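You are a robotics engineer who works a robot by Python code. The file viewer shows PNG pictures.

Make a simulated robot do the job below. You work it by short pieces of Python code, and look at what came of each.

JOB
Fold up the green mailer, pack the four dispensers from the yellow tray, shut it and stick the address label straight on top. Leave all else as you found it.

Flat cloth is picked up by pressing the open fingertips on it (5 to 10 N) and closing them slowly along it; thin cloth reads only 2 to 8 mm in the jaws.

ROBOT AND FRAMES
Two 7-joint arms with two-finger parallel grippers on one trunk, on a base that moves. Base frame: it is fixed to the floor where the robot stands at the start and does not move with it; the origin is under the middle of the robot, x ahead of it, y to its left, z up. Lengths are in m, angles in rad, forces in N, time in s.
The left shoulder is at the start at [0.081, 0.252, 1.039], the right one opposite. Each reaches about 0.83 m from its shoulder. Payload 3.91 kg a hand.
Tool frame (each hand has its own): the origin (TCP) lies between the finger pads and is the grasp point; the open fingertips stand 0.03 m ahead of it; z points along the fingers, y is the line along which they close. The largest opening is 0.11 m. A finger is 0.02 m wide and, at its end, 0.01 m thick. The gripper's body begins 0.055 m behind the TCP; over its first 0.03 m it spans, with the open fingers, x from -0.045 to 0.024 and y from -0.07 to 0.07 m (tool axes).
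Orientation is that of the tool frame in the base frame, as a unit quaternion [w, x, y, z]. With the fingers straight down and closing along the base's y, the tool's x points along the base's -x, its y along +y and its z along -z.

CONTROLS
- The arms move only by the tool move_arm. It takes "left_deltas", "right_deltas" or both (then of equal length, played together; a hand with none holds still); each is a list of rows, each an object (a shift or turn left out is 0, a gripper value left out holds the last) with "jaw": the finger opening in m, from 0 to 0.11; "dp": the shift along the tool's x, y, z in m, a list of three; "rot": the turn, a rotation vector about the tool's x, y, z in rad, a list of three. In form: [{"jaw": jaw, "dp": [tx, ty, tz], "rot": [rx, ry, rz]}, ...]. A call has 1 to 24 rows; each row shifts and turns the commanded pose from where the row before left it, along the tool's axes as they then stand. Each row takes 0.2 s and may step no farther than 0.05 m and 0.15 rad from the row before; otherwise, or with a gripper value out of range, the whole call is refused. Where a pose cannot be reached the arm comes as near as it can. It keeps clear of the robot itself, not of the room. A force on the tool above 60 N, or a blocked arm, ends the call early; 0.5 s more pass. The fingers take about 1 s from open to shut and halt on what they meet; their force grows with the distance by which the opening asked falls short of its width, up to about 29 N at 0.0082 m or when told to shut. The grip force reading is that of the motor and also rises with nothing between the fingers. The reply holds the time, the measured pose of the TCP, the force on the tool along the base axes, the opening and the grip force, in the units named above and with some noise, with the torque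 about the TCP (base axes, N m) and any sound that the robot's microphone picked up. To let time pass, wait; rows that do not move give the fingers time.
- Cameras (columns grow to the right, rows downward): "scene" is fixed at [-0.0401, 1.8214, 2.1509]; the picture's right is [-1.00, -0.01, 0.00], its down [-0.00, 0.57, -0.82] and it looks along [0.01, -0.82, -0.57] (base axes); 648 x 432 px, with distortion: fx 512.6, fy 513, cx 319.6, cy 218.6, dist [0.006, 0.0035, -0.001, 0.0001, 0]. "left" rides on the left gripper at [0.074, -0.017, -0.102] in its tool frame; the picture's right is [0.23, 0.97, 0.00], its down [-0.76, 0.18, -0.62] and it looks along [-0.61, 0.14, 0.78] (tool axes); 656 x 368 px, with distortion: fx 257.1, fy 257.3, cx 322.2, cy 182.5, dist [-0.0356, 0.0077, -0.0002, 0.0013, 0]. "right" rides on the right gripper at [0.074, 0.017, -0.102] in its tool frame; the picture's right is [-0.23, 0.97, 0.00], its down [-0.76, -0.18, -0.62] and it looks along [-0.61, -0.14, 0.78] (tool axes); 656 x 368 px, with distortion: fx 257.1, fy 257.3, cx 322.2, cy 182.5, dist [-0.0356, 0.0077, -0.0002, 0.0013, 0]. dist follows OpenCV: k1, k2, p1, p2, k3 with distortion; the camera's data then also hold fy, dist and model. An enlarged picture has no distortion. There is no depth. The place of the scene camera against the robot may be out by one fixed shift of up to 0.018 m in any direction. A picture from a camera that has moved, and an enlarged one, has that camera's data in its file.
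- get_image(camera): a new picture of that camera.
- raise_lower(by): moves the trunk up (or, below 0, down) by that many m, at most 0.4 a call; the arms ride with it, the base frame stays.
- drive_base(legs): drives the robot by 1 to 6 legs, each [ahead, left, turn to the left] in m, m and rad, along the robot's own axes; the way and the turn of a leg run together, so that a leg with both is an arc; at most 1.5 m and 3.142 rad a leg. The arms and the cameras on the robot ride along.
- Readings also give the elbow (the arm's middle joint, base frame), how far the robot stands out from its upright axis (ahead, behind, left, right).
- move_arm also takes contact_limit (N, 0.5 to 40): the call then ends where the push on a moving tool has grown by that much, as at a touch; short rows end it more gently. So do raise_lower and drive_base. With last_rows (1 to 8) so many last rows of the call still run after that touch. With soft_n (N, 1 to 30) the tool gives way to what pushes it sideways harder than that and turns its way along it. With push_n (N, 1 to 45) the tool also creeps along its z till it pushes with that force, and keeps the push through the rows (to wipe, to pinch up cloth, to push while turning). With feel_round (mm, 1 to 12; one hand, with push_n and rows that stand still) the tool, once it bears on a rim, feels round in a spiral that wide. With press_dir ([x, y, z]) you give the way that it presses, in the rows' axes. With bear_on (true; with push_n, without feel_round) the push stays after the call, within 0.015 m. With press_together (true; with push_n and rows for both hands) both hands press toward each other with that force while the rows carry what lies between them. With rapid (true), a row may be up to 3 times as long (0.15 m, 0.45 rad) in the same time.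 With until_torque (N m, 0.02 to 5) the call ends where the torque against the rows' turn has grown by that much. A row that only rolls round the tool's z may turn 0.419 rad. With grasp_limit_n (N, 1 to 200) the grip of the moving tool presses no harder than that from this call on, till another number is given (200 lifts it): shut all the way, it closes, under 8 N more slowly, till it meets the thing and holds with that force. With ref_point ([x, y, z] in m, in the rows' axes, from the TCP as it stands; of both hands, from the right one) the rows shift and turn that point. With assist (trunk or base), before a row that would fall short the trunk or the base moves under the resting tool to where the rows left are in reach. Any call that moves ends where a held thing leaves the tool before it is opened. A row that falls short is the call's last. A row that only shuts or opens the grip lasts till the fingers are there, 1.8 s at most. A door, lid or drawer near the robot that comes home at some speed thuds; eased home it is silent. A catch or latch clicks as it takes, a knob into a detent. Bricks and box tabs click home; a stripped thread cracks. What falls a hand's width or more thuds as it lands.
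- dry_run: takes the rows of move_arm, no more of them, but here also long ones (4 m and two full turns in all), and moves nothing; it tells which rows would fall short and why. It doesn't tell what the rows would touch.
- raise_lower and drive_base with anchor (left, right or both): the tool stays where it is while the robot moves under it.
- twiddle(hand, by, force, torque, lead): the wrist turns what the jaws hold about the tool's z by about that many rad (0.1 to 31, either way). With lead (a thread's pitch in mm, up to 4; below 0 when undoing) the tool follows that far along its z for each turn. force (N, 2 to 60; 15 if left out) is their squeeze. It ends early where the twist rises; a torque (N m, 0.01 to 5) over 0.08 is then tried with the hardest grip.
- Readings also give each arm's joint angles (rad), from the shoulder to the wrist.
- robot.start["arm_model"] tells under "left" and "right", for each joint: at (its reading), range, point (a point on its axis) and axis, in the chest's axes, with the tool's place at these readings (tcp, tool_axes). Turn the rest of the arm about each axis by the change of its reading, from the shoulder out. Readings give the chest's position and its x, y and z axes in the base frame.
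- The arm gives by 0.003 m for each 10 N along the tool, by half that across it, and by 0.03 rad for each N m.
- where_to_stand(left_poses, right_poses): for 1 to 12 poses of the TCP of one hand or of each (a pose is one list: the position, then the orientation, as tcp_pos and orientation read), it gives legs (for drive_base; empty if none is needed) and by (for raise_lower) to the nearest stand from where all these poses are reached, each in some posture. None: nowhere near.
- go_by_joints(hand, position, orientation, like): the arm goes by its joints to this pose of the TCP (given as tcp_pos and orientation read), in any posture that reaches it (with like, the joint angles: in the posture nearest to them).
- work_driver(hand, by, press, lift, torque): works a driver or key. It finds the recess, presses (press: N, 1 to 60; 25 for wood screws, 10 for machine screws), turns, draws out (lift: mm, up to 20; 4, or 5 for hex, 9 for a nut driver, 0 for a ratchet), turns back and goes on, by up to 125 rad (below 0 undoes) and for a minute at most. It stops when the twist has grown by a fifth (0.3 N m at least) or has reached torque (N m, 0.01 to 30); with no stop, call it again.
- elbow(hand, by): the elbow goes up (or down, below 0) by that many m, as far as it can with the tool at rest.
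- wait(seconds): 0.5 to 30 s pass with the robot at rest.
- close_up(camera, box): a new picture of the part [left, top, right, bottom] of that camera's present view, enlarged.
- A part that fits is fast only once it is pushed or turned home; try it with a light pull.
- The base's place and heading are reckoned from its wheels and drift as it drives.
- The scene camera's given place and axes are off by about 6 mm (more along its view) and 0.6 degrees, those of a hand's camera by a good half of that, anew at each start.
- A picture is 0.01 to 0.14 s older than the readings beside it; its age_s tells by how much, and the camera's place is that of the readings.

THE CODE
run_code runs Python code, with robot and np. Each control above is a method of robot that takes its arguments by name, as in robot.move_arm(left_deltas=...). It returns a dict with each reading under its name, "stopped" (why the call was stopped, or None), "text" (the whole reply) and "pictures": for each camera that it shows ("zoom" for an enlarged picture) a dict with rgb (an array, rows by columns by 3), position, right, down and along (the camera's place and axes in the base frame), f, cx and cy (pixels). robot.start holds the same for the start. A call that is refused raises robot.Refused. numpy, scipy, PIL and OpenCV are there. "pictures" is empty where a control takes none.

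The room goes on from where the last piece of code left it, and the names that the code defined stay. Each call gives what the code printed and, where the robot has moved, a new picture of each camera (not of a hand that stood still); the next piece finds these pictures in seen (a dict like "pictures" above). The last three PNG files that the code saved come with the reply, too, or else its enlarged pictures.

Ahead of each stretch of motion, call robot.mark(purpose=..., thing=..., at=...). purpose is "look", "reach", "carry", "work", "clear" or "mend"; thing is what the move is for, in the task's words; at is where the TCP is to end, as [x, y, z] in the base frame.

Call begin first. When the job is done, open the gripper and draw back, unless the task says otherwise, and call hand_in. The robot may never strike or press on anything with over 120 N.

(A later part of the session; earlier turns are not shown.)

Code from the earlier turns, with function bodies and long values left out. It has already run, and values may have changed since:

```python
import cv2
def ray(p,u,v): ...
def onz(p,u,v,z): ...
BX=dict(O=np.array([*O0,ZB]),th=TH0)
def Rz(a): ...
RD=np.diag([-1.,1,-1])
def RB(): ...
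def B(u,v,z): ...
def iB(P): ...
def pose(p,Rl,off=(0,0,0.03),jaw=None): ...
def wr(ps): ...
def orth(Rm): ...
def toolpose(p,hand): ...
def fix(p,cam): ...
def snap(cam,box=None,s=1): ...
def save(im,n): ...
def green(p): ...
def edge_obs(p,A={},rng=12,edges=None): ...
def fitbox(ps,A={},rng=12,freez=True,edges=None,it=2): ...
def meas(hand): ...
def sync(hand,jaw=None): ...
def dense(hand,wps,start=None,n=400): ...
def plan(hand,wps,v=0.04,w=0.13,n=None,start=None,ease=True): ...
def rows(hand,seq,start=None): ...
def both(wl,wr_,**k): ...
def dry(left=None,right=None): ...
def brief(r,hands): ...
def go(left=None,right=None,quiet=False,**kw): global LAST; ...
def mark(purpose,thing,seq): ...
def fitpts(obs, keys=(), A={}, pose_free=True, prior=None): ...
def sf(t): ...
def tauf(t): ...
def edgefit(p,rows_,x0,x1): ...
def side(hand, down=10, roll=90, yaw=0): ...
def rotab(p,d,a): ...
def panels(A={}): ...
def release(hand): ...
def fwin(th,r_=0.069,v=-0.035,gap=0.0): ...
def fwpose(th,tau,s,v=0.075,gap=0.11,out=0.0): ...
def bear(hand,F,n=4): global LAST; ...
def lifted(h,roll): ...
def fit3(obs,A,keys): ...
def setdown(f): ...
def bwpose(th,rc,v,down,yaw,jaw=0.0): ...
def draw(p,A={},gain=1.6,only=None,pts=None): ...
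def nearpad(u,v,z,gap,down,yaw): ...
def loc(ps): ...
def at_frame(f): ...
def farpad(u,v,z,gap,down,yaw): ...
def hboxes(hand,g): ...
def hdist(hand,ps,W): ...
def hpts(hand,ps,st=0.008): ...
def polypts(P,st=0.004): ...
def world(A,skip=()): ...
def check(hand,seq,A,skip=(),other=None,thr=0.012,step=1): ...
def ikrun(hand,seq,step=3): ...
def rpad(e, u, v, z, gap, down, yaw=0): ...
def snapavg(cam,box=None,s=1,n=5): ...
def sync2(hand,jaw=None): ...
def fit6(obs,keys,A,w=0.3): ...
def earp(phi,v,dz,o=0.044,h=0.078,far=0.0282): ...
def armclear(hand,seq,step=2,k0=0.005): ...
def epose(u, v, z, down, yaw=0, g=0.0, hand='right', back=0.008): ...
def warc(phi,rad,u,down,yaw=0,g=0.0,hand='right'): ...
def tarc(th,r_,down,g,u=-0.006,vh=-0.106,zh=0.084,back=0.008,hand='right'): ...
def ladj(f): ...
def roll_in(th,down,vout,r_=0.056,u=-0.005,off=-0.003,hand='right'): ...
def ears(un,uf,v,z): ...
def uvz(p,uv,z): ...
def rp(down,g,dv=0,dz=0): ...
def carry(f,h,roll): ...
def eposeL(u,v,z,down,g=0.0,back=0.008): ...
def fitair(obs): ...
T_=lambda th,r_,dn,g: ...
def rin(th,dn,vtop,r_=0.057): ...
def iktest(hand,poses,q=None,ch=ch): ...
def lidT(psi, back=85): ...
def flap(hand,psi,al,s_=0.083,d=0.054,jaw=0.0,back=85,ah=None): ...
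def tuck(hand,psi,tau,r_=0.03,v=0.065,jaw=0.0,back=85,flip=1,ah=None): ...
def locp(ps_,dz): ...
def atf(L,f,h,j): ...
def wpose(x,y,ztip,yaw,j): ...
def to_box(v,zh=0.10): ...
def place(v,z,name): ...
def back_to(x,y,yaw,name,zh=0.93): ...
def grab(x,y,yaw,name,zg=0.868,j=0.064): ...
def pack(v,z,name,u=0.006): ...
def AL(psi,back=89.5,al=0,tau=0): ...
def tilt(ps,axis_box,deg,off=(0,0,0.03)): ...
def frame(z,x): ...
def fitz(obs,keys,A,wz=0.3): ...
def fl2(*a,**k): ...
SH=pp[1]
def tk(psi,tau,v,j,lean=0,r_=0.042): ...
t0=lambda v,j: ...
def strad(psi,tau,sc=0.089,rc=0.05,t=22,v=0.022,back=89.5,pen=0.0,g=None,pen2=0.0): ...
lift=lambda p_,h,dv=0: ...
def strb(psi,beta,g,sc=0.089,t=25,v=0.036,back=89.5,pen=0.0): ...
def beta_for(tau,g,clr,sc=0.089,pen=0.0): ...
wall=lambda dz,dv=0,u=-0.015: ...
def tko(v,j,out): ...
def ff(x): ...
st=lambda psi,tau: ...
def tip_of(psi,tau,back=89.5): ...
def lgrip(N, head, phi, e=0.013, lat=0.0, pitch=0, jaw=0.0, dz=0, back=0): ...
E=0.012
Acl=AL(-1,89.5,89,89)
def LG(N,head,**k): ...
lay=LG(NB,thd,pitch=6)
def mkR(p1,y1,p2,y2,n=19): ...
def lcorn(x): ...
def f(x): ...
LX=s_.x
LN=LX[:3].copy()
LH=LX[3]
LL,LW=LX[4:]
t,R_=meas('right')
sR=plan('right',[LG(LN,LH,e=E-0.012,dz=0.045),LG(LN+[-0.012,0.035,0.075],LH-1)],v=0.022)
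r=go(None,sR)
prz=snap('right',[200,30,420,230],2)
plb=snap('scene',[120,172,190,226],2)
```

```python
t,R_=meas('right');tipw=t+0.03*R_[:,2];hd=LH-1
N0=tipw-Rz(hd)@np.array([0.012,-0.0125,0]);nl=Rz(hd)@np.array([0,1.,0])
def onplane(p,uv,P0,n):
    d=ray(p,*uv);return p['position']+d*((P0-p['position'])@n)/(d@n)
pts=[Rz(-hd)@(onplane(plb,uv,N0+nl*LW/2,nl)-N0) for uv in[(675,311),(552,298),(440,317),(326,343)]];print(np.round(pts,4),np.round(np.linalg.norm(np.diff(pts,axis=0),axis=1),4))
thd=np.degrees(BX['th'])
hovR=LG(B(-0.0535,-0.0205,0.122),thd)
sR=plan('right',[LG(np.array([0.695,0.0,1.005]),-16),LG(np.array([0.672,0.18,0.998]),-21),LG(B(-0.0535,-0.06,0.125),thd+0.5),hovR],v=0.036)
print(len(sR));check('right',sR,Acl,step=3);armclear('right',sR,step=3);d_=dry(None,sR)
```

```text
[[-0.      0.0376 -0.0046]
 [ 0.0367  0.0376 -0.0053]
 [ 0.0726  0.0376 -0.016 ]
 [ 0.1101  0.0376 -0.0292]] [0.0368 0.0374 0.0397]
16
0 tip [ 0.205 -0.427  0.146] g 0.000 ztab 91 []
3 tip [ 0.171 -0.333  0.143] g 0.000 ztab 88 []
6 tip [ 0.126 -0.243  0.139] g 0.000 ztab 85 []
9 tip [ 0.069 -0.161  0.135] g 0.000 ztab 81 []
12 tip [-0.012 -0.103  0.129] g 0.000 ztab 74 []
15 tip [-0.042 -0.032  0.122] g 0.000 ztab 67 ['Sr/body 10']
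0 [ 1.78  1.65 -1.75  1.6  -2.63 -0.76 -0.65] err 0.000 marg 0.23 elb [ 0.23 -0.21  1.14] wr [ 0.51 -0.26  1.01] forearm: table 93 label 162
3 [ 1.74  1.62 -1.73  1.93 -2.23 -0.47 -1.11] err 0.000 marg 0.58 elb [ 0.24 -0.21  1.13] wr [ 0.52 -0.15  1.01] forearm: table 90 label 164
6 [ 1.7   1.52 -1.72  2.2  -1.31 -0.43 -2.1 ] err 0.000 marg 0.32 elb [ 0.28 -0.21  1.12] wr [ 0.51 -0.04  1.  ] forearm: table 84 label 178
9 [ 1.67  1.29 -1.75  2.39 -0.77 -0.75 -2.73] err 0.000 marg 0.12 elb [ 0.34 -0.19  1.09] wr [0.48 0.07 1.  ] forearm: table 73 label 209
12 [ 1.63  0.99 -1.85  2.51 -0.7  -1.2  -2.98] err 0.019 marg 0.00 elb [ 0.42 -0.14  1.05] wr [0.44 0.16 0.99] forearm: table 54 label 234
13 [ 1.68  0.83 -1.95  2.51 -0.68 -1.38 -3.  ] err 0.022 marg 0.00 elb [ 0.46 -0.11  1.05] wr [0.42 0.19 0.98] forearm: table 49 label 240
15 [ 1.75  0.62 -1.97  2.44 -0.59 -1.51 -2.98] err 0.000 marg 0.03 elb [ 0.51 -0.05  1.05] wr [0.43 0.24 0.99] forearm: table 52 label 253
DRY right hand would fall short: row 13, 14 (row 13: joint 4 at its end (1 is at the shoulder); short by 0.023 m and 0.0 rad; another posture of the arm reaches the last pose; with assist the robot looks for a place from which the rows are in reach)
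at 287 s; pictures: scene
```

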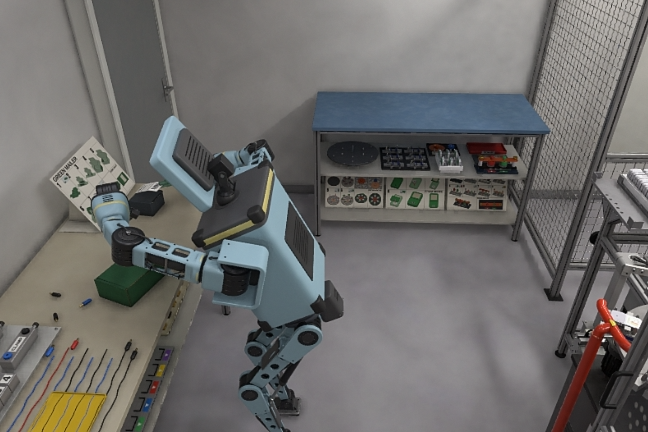

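```python
sR=plan('right',[LG(np.array([0.70,0.0,1.005]),-16),LG(np.array([0.692,0.17,0.996]),-21),LG(B(-0.022,-0.062,0.125),thd+0.5),hovR],v=0.036)
print(len(sR));check('right',sR[-6:],Acl);armclear('right',sR,step=3);d_=dry(None,sR)
if 'every row' in d_['text']:
    mark('carry','address label',[lay]);r=go(None,sR)
    pl=snap('left',[150,0,600,250],2);pr=snap('right',s=2);ps=snap('scene',[85,225,195,315],2)
    save(draw(pl,Acl,1.6,only=['L']),'a.png');save(draw(pr,None,1.5),'b.png');save(draw(ps,None,1.4),'c.png')
```

```text
15
0 tip [ 0.074 -0.14   0.131] g 0.000 ztab 77 []
1 tip [ 0.046 -0.118  0.129] g 0.000 ztab 75 []
2 tip [ 0.017 -0.097  0.127] g 0.000 ztab 73 []
3 tip [-0.009 -0.074  0.125] g 0.000 ztab 71 []
4 tip [-0.031 -0.046  0.123] g 0.000 ztab 69 []
5 tip [-0.042 -0.032  0.122] g 0.000 ztab 67 ['Sr/body 10']
0 [ 1.78  1.64 -1.75  1.6  -2.63 -0.76 -0.65] err 0.000 marg 0.23 elb [ 0.24 -0.21  1.14] wr [ 0.51 -0.26  1.01] forearm: table 93 label 161
3 [ 1.75  1.61 -1.73  1.93 -2.19 -0.45 -1.14] err 0.000 marg 0.58 elb [ 0.25 -0.21  1.13] wr [ 0.52 -0.14  1.01] forearm: table 90 label 160
6 [ 1.69  1.47 -1.71  2.2  -1.2  -0.45 -2.21] err 0.000 marg 0.32 elb [ 0.29 -0.21  1.12] wr [ 0.51 -0.03  1.  ] forearm: table 81 label 172
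9 [ 1.68  1.21 -1.76  2.36 -0.72 -0.81 -2.78] err 0.000 marg 0.15 elb [ 0.37 -0.18  1.09] wr [0.49 0.09 0.99] forearm: table 68 label 204
12 [ 1.67  0.87 -1.87  2.48 -0.65 -1.28 -2.99] err 0.000 marg 0.01 elb [ 0.45 -0.12  1.05] wr [0.44 0.19 0.99] forearm: table 54 label 232
14 [ 1.73  0.62 -1.96  2.44 -0.6  -1.51 -2.99] err 0.000 marg 0.01 elb [ 0.5  -0.05  1.05] wr [0.43 0.24 0.99] forearm: table 51 label 253
DRY every row is in reach
right tcp(box) [-0.0602 -0.0554  0.1231] F(box) [-0.2  0.7  0.6] T [-0.03, -0.02, 0.02] gap 0.0005 grip 29.0 q [1.845, 0.604, -2.039, 2.463, -0.56, -1.543, -2.925] elb [0.5138, -0.0484, 1.0681]
t 290.7 stopped: None ["right joints allow a turn about the tool's z of: [6.283, -0.698]", 'stops so far: 1'] chest [0.2209, 0.373, 1.1483]
right meas-cmd (box mm) [ 1.4 -2.9  2.4] rot deg [-0.27  0.08  0.21]
at 291 s; pictures: scene, right, a.png, b.png, c.png
```

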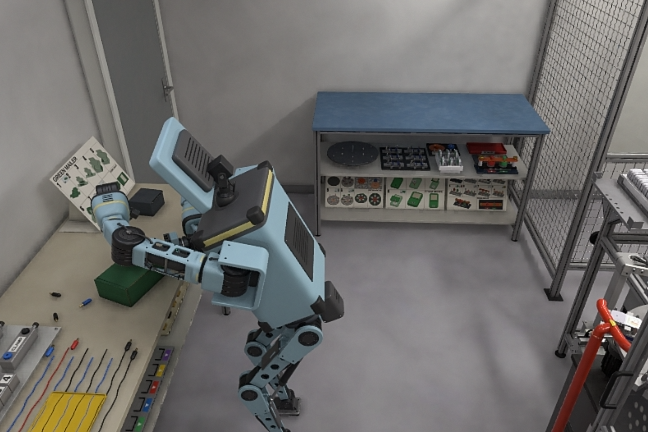

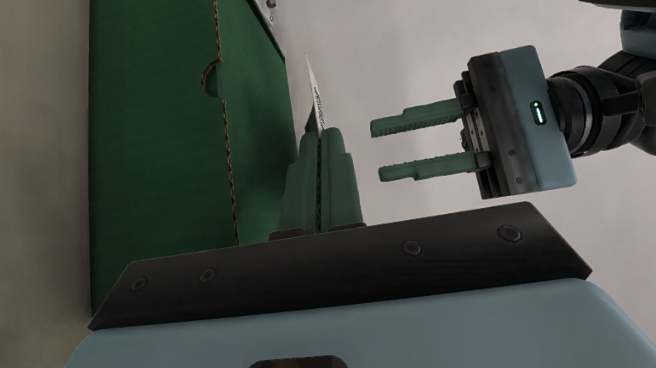

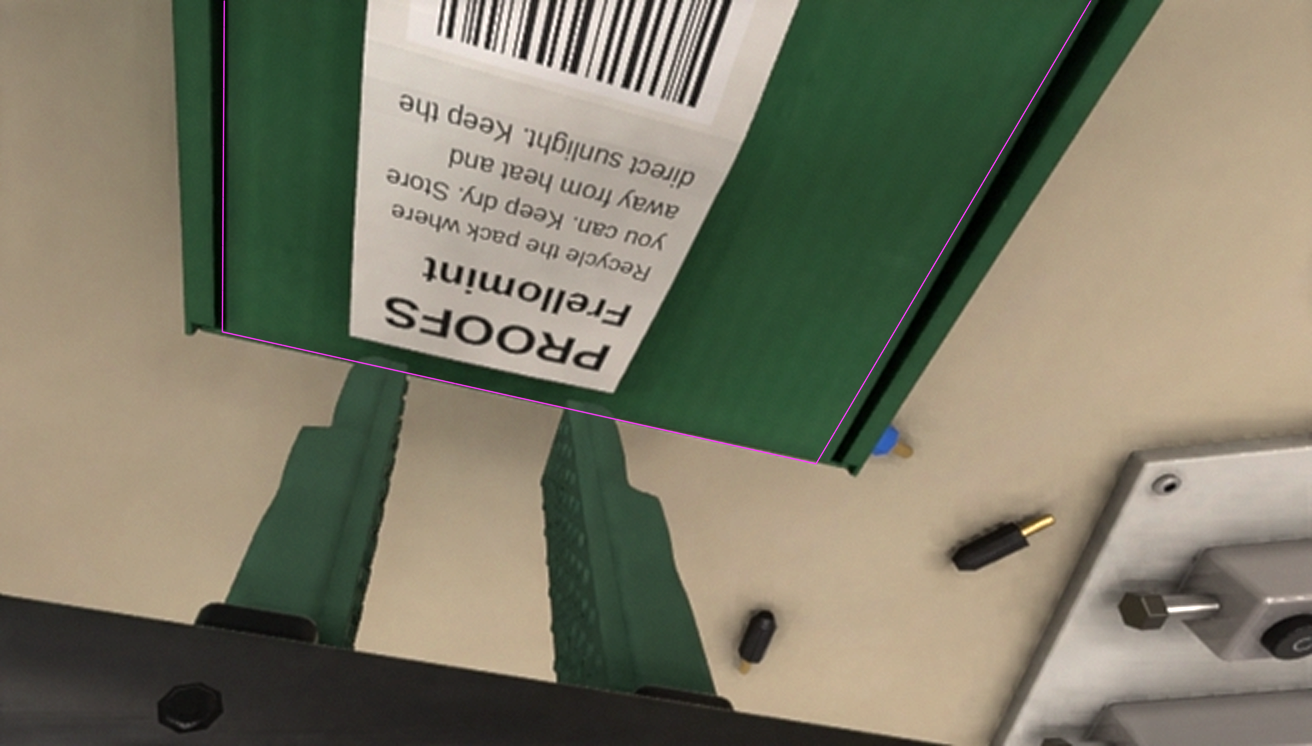

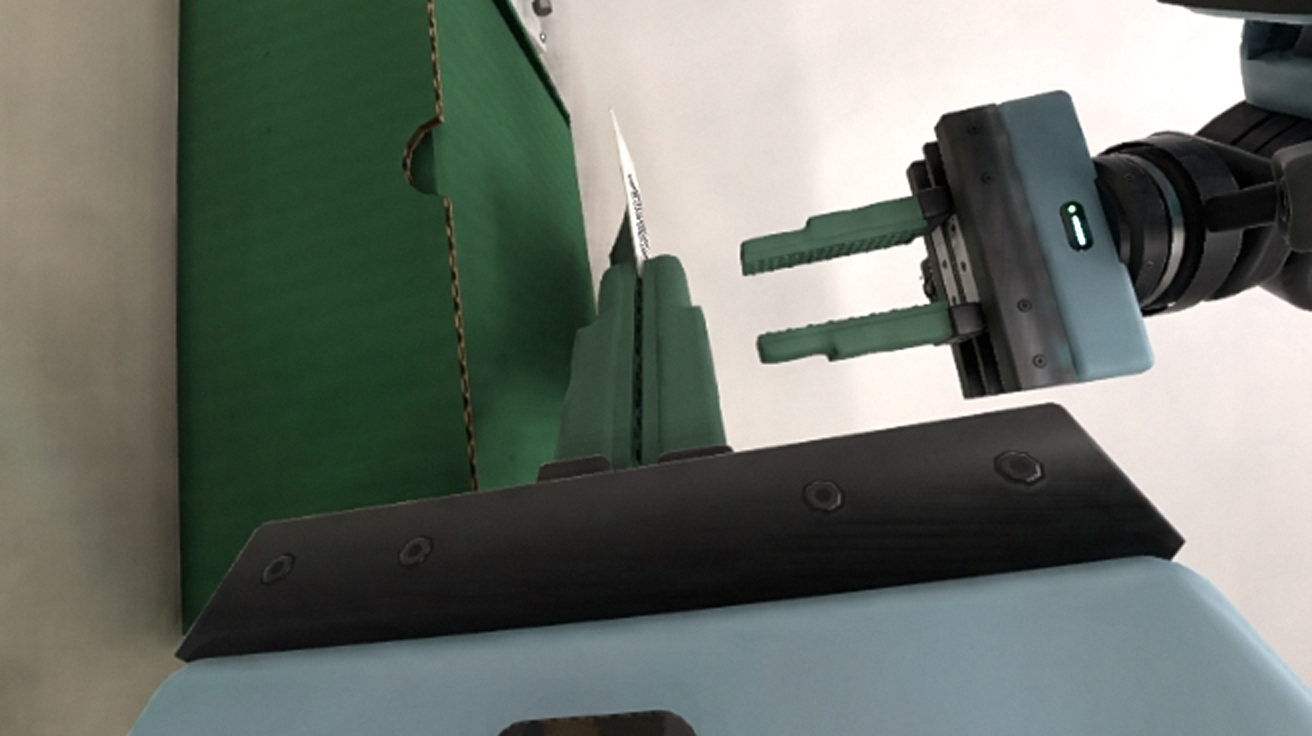

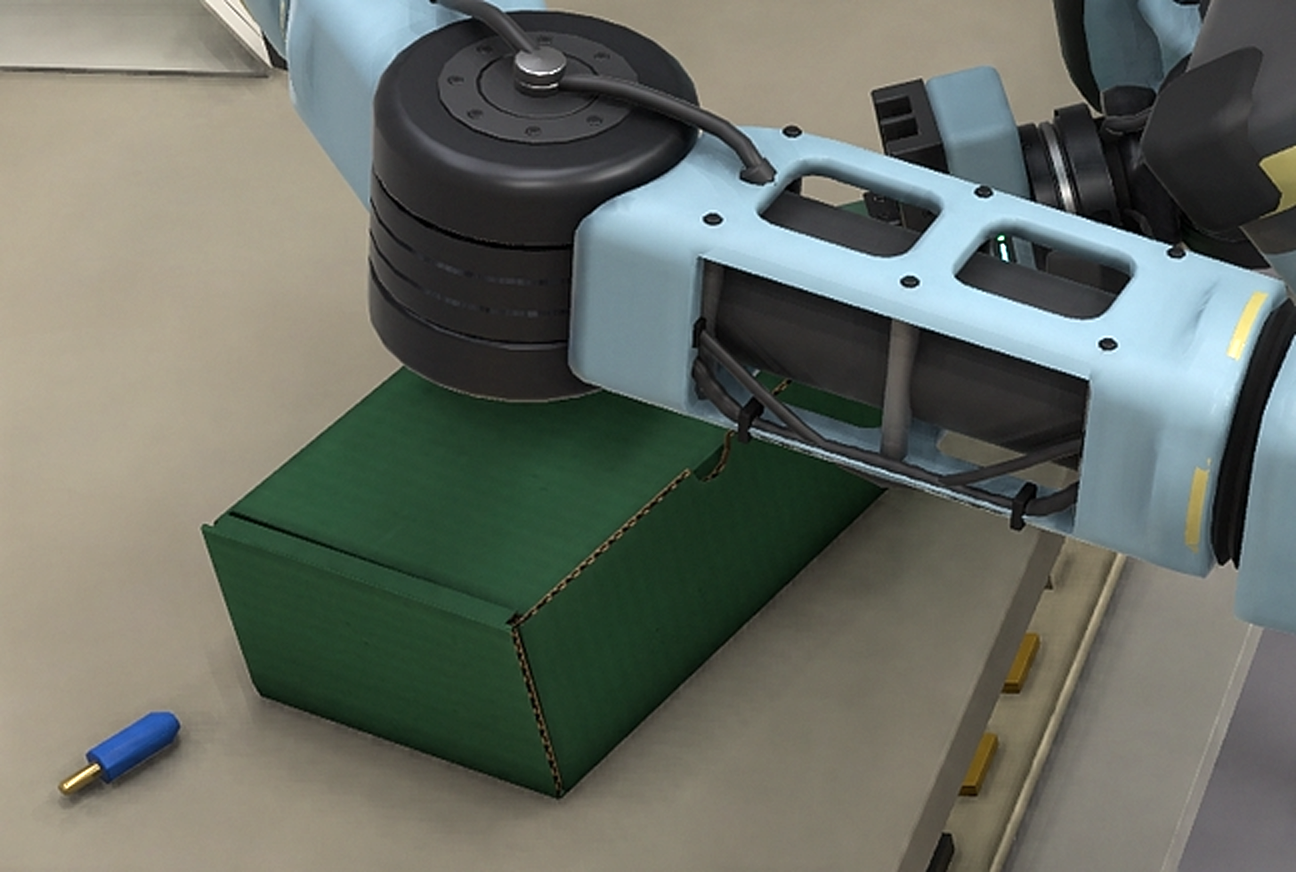

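```python
def edge_fit(p,a,b,w=6,n=40):
    # sub-pixel line along an edge between image points a and b
    g=cv2.GaussianBlur(p['rgb'].astype('f').sum(2),(0,0),1.2);a=np.array(a,float);b=np.array(b,float);d=(b-a)/np.linalg.norm(b-a);nn=np.array([-d[1],d[0]]);Q=[]
    for t_ in np.linspace(0.06,0.94,n):
        s1=np.arange(-w,w+0.01,0.25);X=(a+(b-a)*t_)+s1[:,None]*nn
        v=cv2.remap(g,X[:,0].astype('f')[None],X[:,1].astype('f')[None],cv2.INTER_LINEAR)[0];gr=np.abs(np.gradient(v));k=gr>0.6*gr.max();Q.append((X[k]*gr[k,None]).sum(0)/gr[k].sum())
    return np.array(Q)
def lineang(p,Q,z):
    W=np.array([iB(onz(p,*q,0.863+z)) for q in Q]) if False else np.array([RB().T@(onz(p,*q,0.863+z)-BX['O']) for q in Q]);m=W.mean(0);d=np.linalg.svd(W[:,:2]-m[:2])[2][0]
    if abs(d[0])>abs(d[1]):d=d*np.sign(d[0]);ang=np.degrees(np.arctan2(d[1],d[0]))
    else:d=d*np.sign(d[1]);ang=np.degrees(np.arctan2(-d[0],d[1]))
    return m.round(4),round(ang,2)
print('box right',lineang(pl,edge_fit(pl,(173,2),(185,328)),0.0845));print('box left',lineang(pl,edge_fit(pl,(1160,2),(860,468)),0.0845))
print('lid back',lineang(pl,edge_fit(pl,(225,333),(340,358)),0.083),lineang(pl,edge_fit(pl,(630,424),(830,467)),0.083),lineang(pl,np.r_[edge_fit(pl,(225,333),(340,358)),edge_fit(pl,(630,424),(830,467))],0.083))
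for z in(0.094,0.098,0.102):
    a,b=uvz(pl,(350,335),z),uvz(pl,(613,393),z);print(z,a,b,'w',np.linalg.norm(a-b).round(4),'far edge',lineang(pl,edge_fit(pl,(350,335),(613,393)),z))
for z in(0.120,0.124):print(z,'near seg right',lineang(pl,edge_fit(pl,(367,2),(363,70)),z),'left',lineang(pl,edge_fit(pl,(798,2),(745,140)),z))
```

```text
box right (array([ 0.029 , -0.1066,  0.0845]), np.float64(0.37))
box left (array([-0.0041,  0.1092,  0.0845]), np.float64(0.47))
lid back (array([ 0.072 , -0.0788,  0.083 ]), np.float64(0.59)) (array([0.0707, 0.065 , 0.083 ]), np.float64(0.49)) (array([ 0.0713, -0.0069,  0.083 ]), np.float64(0.51))
0.094 [ 0.058  -0.0582  0.094 ] [0.0575 0.0187 0.094 ] w 0.0769 far edge (array([ 0.0581, -0.0205,  0.094 ]), np.float64(0.47))
0.098 [ 0.0562 -0.0578  0.098 ] [0.0557 0.0176 0.098 ] w 0.0754 far edge (array([ 0.0563, -0.0208,  0.098 ]), np.float64(0.47))
0.102 [ 0.0543 -0.0573  0.102 ] [0.0538 0.0164 0.102 ] w 0.0737 far edge (array([ 0.0544, -0.0211,  0.102 ]), np.float64(0.47))
0.12 near seg right (array([-0.014 , -0.0589,  0.12  ]), np.float64(1.73)) left (array([-0.027 ,  0.0185,  0.12  ]), np.float64(0.6))
0.124 near seg right (array([-0.0144, -0.0583,  0.124 ]), np.float64(1.73)) left (array([-0.0271,  0.0172,  0.124 ]), np.float64(0.6))
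at 291 s; pictures: none, as the robot has not moved
```

```python
wR=[(-0.0535,0.117,0),(-0.0535,0.111,0.5),(-0.0537,0.106,1.2),(-0.0548,0.101,3),(-0.0558,0.097,4.5),(-0.0562,0.095,5)]
sR=[LG(B(u,-0.0205,z),thd,pitch=p_) for u,z,p_ in wR]
sL=[pose((0.038,-0.020,z),RD,jaw=0.03) for z in(0.15,0.14,0.128,0.118,0.11,0.106)]
check('right',sR,Acl,other=sL,step=5);d_=dry(sL,sR)
if 'every row' in d_['text']:
    r=go(sL,sR)
    pl=snap('left',[150,0,600,250],2);pr=snap('right',[200,0,460,230],2)
    save(draw(pl,None,1.6),'a.png');save(np.rot90(draw(pr,None,1.6),1).copy(),'b.png')
```

```text
0 tip [-0.042 -0.032  0.117] g 0.000 ztab 62 ['Sr/body 10']
5 tip [-0.044 -0.032  0.094] g 0.000 ztab 42 ['F/fin-1 1', 'L/fin-1 4', 'T/fin-1 3']
DRY every row is in reach
left tcp(box) [ 0.0361 -0.0211  0.1368] F(box) [-0.3 -0.3  0.3] T [0.03, -0.02, 0.02] gap 0.0303 grip 0.2 q [2.18, -0.033, -1.644, 1.162, 1.737, -1.555, 0.778] elb [0.5698, 0.5812, 1.1903]
right tcp(box) [-0.0643 -0.055   0.0957] F(box) [1.2 0.3 1.8] T [0.0, 0.0, -0.04] gap 0.0005 grip 28.9 q [1.778, 0.59, -2.049, 2.421, -0.56, -1.529, -2.861] elb [0.5139, -0.0452, 1.057]
t 292.3 stopped: None ["left joints allow a turn about the tool's z of: [3.665, -2.269]", "right joints allow a turn about the tool's z of: [6.283, -0.698]", 'stops so far: 1'] chest [0.2204, 0.3742, 1.1514]
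left meas-cmd (box mm) [-1.5  0.6  1. ] rot deg [-0.07 -0.24 -0.15]
right meas-cmd (box mm) [ 0.5 -1.4 -0.5] rot deg [-0.29 -0.11  0.05]
at 292 s; pictures: scene, right, left, a.png, b.png
```

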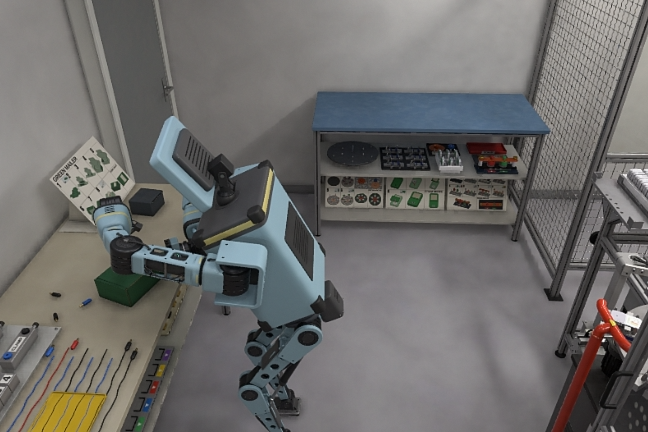

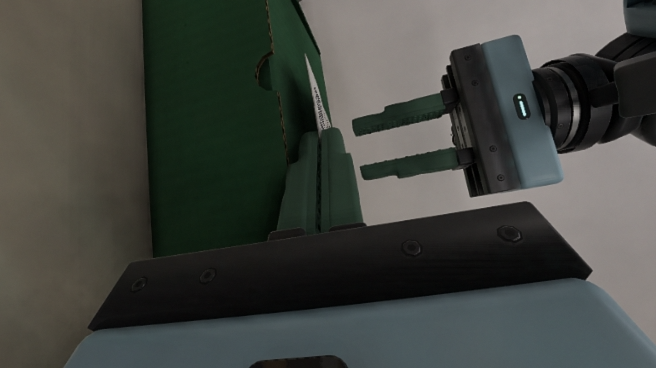

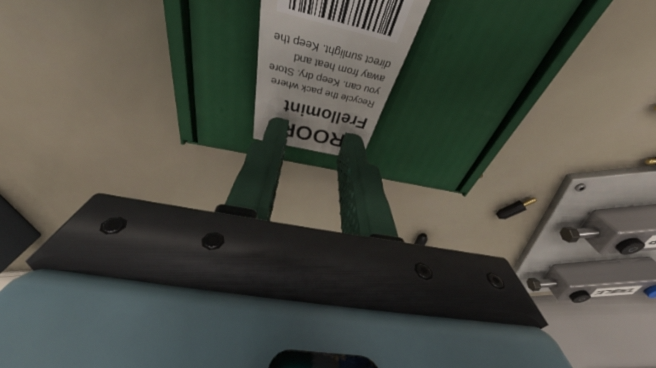

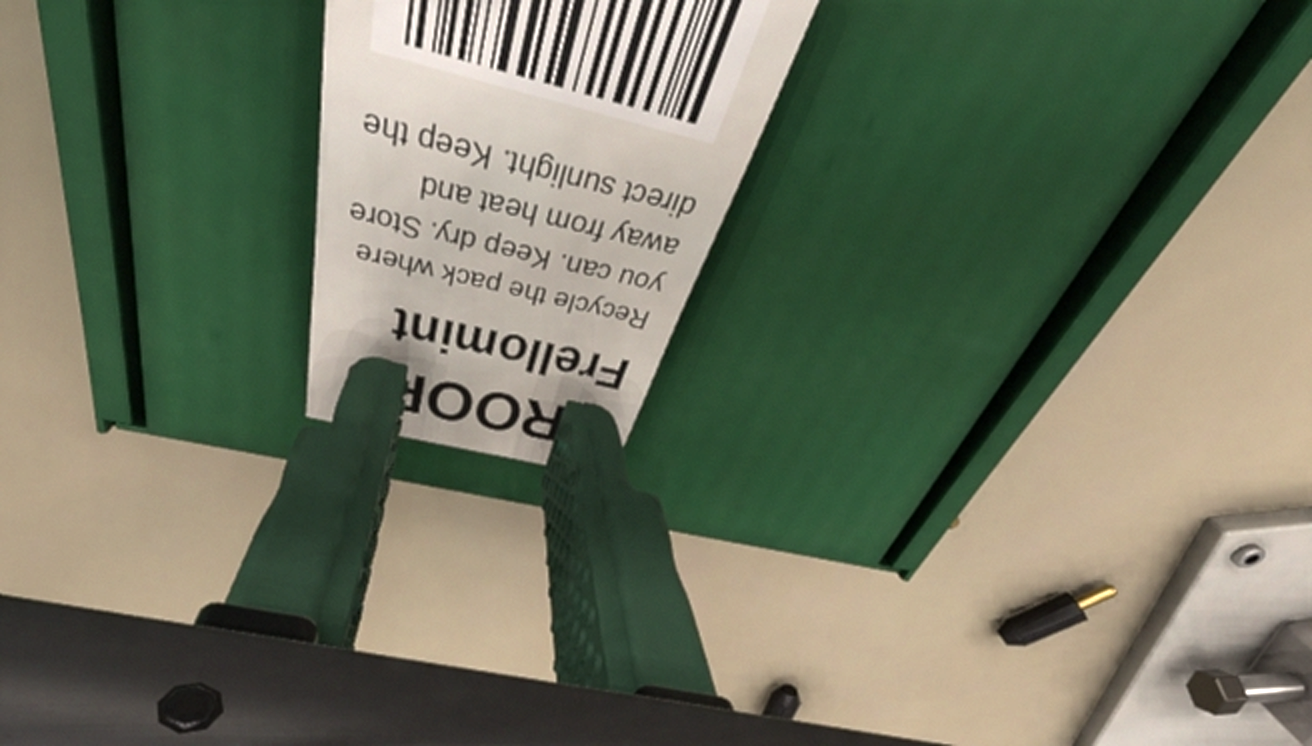

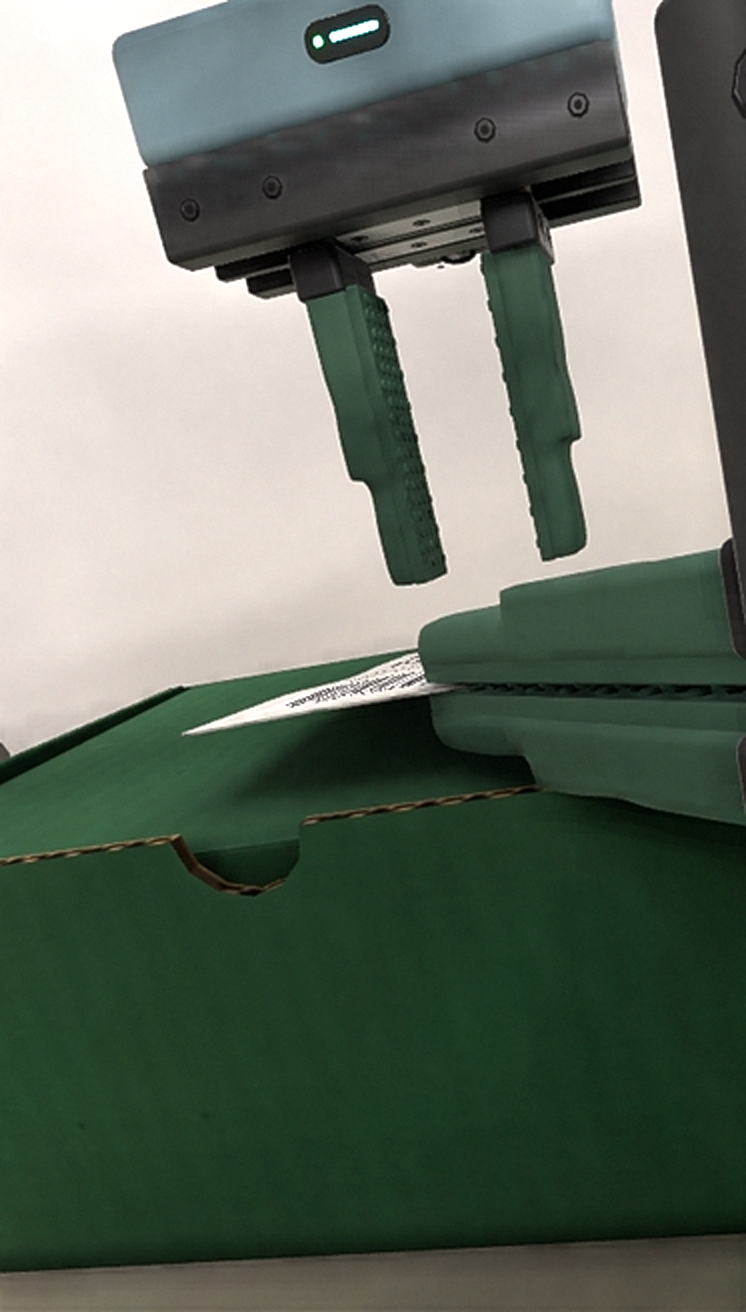

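```python
print('box right',lineang(pl,edge_fit(pl,(38,2),(98,425)),0.0845));print('box left',lineang(pl,edge_fit(pl,(1310,62),(915,568)),0.0845))
print('lid back',lineang(pl,np.r_[edge_fit(pl,(150,432),(280,456)),edge_fit(pl,(680,531),(880,569))],0.083))
print('label far',lineang(pl,edge_fit(pl,(408,437),(542,463)),0.083))
print('label right far',lineang(pl,edge_fit(pl,(313,280),(306,412)),0.0835),'left far',lineang(pl,edge_fit(pl,(680,315),(628,440)),0.0835))
for z in(0.083,):print(uvz(pl,(305,416),z),uvz(pl,(326,0),0.094),uvz(pl,(819,0),0.094))
```

```text
box right (array([ 0.0242, -0.1065,  0.0845]), np.float64(0.45))
box left (array([-0.0039,  0.109 ,  0.0845]), np.float64(0.56))
lid back (array([ 0.0708, -0.004 ,  0.083 ]), np.float64(0.56))
label far (array([ 0.058 , -0.0166,  0.083 ]), np.float64(0.25))
label right far (array([ 0.0399, -0.0582,  0.0835]), np.float64(0.89)) left far (array([0.0294, 0.0189, 0.0835]), np.float64(-1.5))
[ 0.0579 -0.0581  0.083 ] [-0.0243 -0.0575  0.094 ] [-0.042  0.018  0.094]
at 292 s; pictures: none, as the robot has not moved
```

```python
sL=[pose((0.039,-0.020,z),RD,jaw=0.03) for z in(0.096,0.088,0.0845)]
mark('work','address label',[pose((0.039,-0.020,0.082),RD)]);r=go(sL,quiet=True);r=bear('left',10,n=5);brief(r,['right']);print(r['text'].split('\n')[-3:])
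pl=snap('left',[150,0,600,250],2);pr=snap('right',[200,0,460,230],2)
save(draw(pl,None,1.6),'a.png');save(np.rot90(draw(pr,None,1.6),1).copy(),'b.png')
sR=[LG(B(-0.0562,-0.0205,0.095),thd,pitch=5,jaw=0.008,dz=0.0035),LG(B(-0.0562,-0.0205,0.095),thd,pitch=5,jaw=0.008,dz=0.0035,e=0.002),LG(B(-0.0562,-0.0205,0.095),thd,pitch=5,jaw=0.008,dz=0.0035,e=-0.013)]
check('right',sR,Acl);dry(None,sR)
```

```text
left tcp(box) [ 0.0381 -0.0203  0.1125] F(box) [-2.2  0.8 11.1] T [0.04, -0.03, -0.02] gap 0.0303 grip 0.1 q [2.138, -0.035, -1.658, 1.166, 1.7, -1.524, 0.782] elb [0.5706, 0.5814, 1.1734]
t 294.6 stopped: None ["left joints allow a turn about the tool's z of: [3.665, -2.269]", 'stops so far: 1'] chest [0.22, 0.3743, 1.1502]
right tcp(box) [-0.0643 -0.055   0.0957] F(box) [ 2.6  0.6 -0.8] T [0.01, 0.01, 0.02] gap 0.0005 grip 28.8 q [1.78, 0.59, -2.049, 2.419, -0.559, -1.527, -2.861] elb [0.5105, -0.0418, 1.0574]
t 294.6 stopped: None ["left joints allow a turn about the tool's z of: [3.665, -2.269]", 'stops so far: 1'] chest [0.22, 0.3743, 1.1502]
['chest position: [0.22, 0.3743, 1.1502]', 'chest axes: [[0.8963, -0.0101, -0.4434], [0.0112, 0.9999, -0.0001], [0.4434, -0.0048, 0.8963]]', 'stops so far: 1']
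0 tip [-0.044 -0.032  0.097] g 0.008 ztab 45 ['F/fin-1 1', 'L/fin-1 3', 'T/fin-1 3']
1 tip [-0.054 -0.032  0.098] g 0.008 ztab 46 ['F/fin-1 1', 'L/fin-1 5', 'T/fin-1 4']
2 tip [-0.069 -0.032  0.1  ] g 0.008 ztab 48 ['F/tip-1 6', 'L/tip-1 9', 'T/tip-1 8']
DRY every row is in reach
at 295 s; pictures: scene, left, a.png, b.png
```

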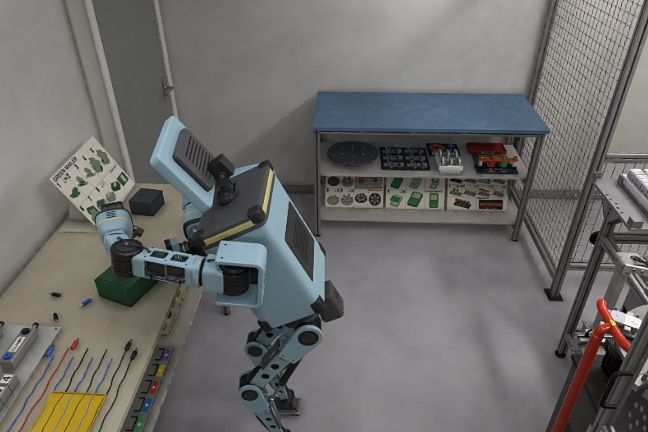

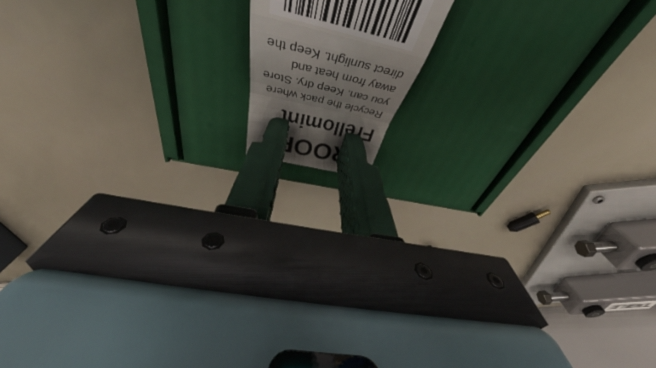

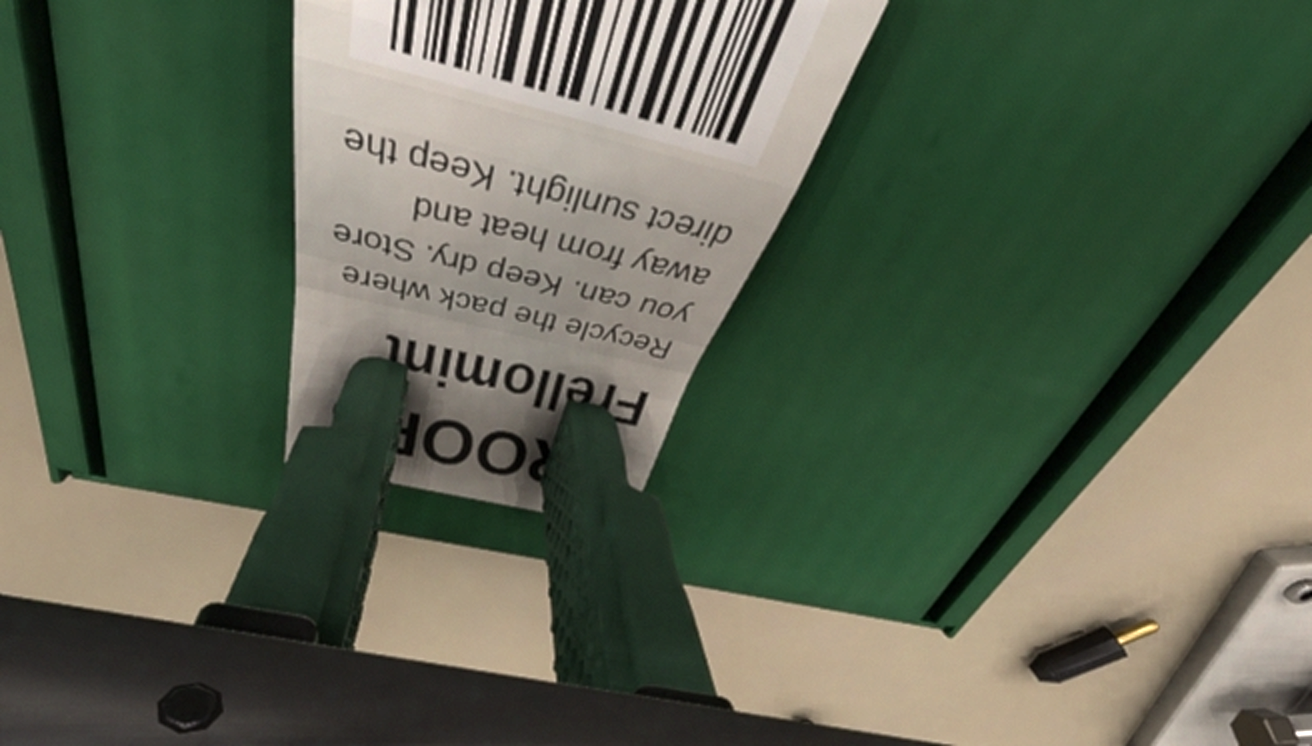

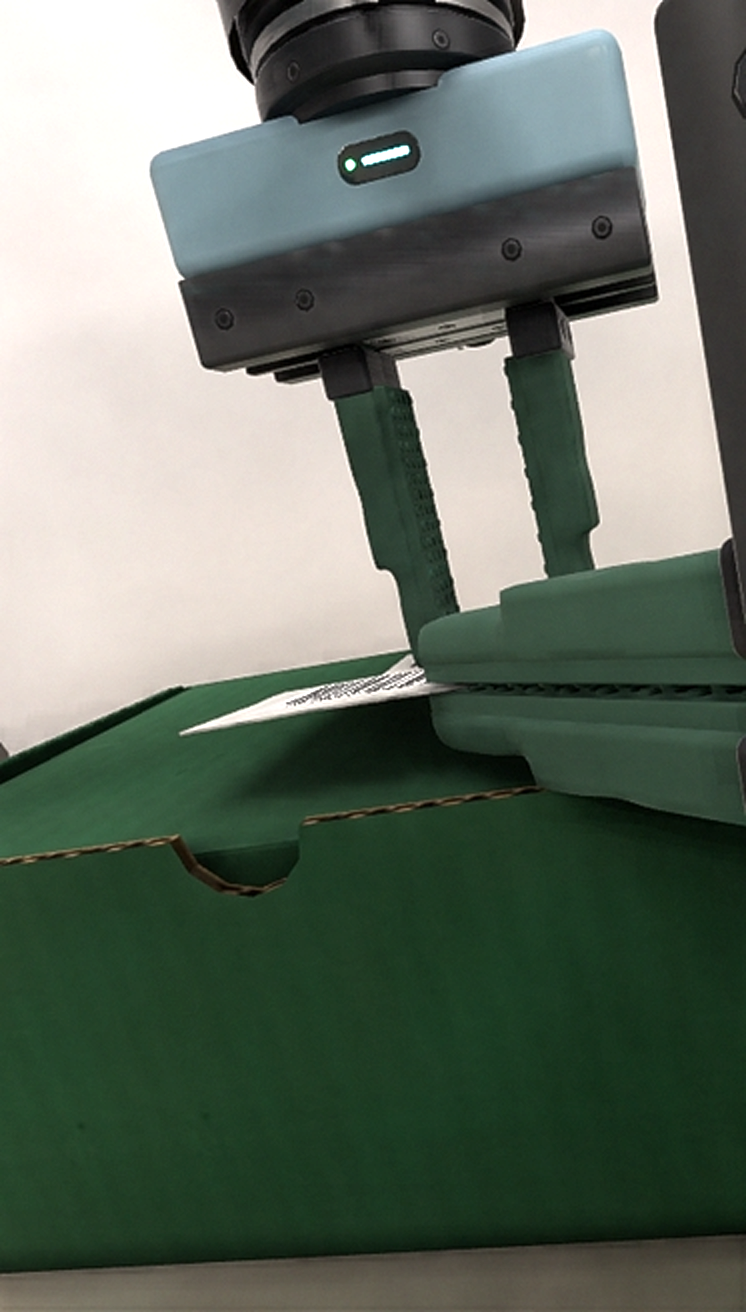

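```python
NBc=B(-0.0562,-0.0205,0.095)
s0=[LG(NBc,thd,pitch=5,jaw=0.008,dz=0.004),LG(NBc,thd,pitch=5,jaw=0.008,dz=0.0045,e=0.006),LG(NBc,thd,pitch=5,jaw=0.008,dz=0.0045,e=-0.004)]
tp=lambda u,v,z,phi,p_,j:lgrip(B(u,v,z),thd,phi,e=0,lat=0,pitch=p_,jaw=j)
w=[LG(NBc,thd,pitch=5,jaw=0.008,dz=0.0045,e=-0.013),tp(-0.074,-0.055,0.102,62,4,0.014),tp(-0.062,-0.10,0.11,78,2,0.022),tp(-0.04,-0.165,0.125,88,0,0.03)]
sR=s0+plan('right',w,start=s0[-1],v=0.03);print(len(sR))
print([float(round(np.linalg.norm(p_[0]-0.19*p_[1][:,2]-SH),3)) for p_ in sR])
check('right',sR,Acl);armclear('right',sR,step=3);d_=dry(None,sR)
```

```text
11
[0.281, 0.278, 0.273, 0.265, 0.257, 0.257, 0.263, 0.276, 0.29, 0.305, 0.312]
0 tip [-0.044 -0.032  0.098] g 0.008 ztab 46 ['F/fin-1 1', 'L/fin-1 4', 'T/fin-1 3']
1 tip [-0.05  -0.032  0.099] g 0.008 ztab 47 ['F/fin-1 2', 'L/fin-1 5', 'T/fin-1 4']
2 tip [-0.06  -0.032  0.1  ] g 0.008 ztab 48 ['F/fin-1 5', 'L/tip-1 9', 'T/tip-1 9']
3 tip [-0.073 -0.034  0.101] g 0.008 ztab 49 ['F/tip-1 7', 'L/tip-1 10', 'T/tip-1 9']
4 tip [-0.075 -0.045  0.101] g 0.011 ztab 48 ['F/tip-1 6', 'L/tip-1 9', 'T/tip-1 8']
5 tip [-0.074 -0.057  0.102] g 0.014 ztab 48 ['F/tip-1 5', 'L/tip-1 8', 'T/tip-1 7']
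6 tip [-0.07  -0.074  0.105] g 0.018 ztab 50 ['F/fin-1 2', 'L/tip-1 9', 'T/tip-1 8', 'EFr/fin-1 4', 'Dr/tip-1 11', 'Sr/fin-1 0', 'Ir/tip-1 5']
7 tip [-0.063 -0.098  0.11 ] g 0.022 ztab 54 ['F/tip-1 9', 'EFr/tip-1 11', 'Dr/tip-1 12', 'Sr/tip-1 7', 'Ir/tip-1 7']
8 tip [-0.054 -0.125  0.115] g 0.025 ztab 60 []
9 tip [-0.045 -0.152  0.122] g 0.028 ztab 67 []
10 tip [-0.04  -0.165  0.125] g 0.030 ztab 70 []
0 [ 1.8   0.58 -2.06  2.43 -0.55 -1.54 -2.85] err 0.000 marg 0.09 elb [ 0.51 -0.04  1.06] wr [0.43 0.24 0.97] forearm: table 46 label 254
3 [ 1.8   0.53 -2.11  2.48 -0.57 -1.63 -2.86] err 0.000 marg 0.03 elb [ 0.52 -0.03  1.06] wr [0.4  0.25 0.98] forearm: table 47 label 268
6 [ 1.98  0.94 -2.29  2.49 -0.96 -0.93 -2.6 ] err 0.000 marg 0.03 elb [ 0.44 -0.14  1.11] wr [0.44 0.14 0.97] forearm: table 60 label 226
9 [ 2.03  1.38 -2.19  2.34 -2.12 -0.43 -1.48] err 0.000 marg 0.17 elb [ 0.32 -0.2   1.12] wr [0.48 0.02 0.98] forearm: table 73 label 200
10 [ 2.06  1.43 -2.19  2.31 -2.34 -0.45 -1.26] err 0.000 marg 0.20 elb [ 0.3  -0.2   1.13] wr [0.48 0.01 0.99] forearm: table 76 label 196
DRY every row is in reach
at 295 s; pictures: scene
```

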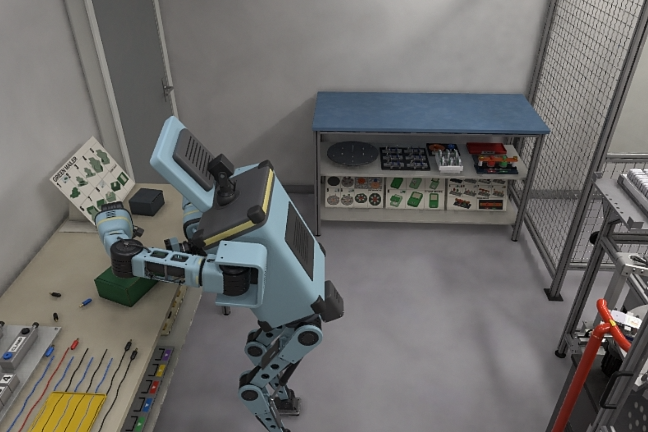

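```python
w=[LG(NBc,thd,pitch=5,jaw=0.008,dz=0.0045,e=-0.013),tp(-0.073,-0.055,0.104,62,3,0.008),tp(-0.062,-0.10,0.113,78,2,0.008),tp(-0.04,-0.165,0.125,88,0,0.03)]
sR=s0+plan('right',w,start=s0[-1],v=0.03)
check('right',sR[4:9],Acl);d_=dry(None,sR)
mark('clear','address label',sR);r=go(None,sR[:4]);brief(r,['left'])
pl=snap('left',[150,0,600,250],2);pr=snap('right',[200,0,460,230],2)
save(draw(pl,None,1.6),'a.png');save(np.rot90(draw(pr,None,1.6),1).copy(),'b.png')
```

```text
0 tip [-0.074 -0.045  0.103] g 0.008 ztab 49 ['F/tip-1 9', 'T/tip-1 11']
1 tip [-0.073 -0.057  0.104] g 0.008 ztab 50 ['F/fin-1 10']
2 tip [-0.069 -0.074  0.108] g 0.008 ztab 53 ['F/fin-1 9', 'EFr/fin-1 11', 'Sr/fin-1 8', 'Ir/fin-1 9']
3 tip [-0.063 -0.098  0.113] g 0.008 ztab 57 []
4 tip [-0.054 -0.125  0.118] g 0.014 ztab 62 []
DRY every row is in reach
right tcp(box) [-0.0903 -0.0567  0.1027] F(box) [-0.4 -0.1 -0.4] T [-0.01, -0.02, 0.03] gap 0.0084 grip 0.1 q [1.756, 0.557, -2.053, 2.48, -0.581, -1.592, -2.902] elb [0.5127, -0.037, 1.0458]
t 296.5 stopped: None ["right joints allow a turn about the tool's z of: [6.283, -0.698]", 'stops so far: 1'] chest [0.2199, 0.3743, 1.1502]
right meas-cmd (box mm) [ 1.3 -1.   0.3] rot deg [-0.1   0.28  0.12]
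left tcp(box) [ 0.0381 -0.0203  0.1125] F(box) [-1.6 -0.9 10.2] T [0.06, -0.08, -0.02] gap 0.0303 grip 0.1 q [2.138, -0.035, -1.658, 1.166, 1.7, -1.522, 0.782] elb [0.5706, 0.5814, 1.1734]
t 296.5 stopped: None ["right joints allow a turn about the tool's z of: [6.283, -0.698]", 'stops so far: 1'] chest [0.2199, 0.3743, 1.1502]
at 297 s; pictures: scene, right, a.png, b.png
```

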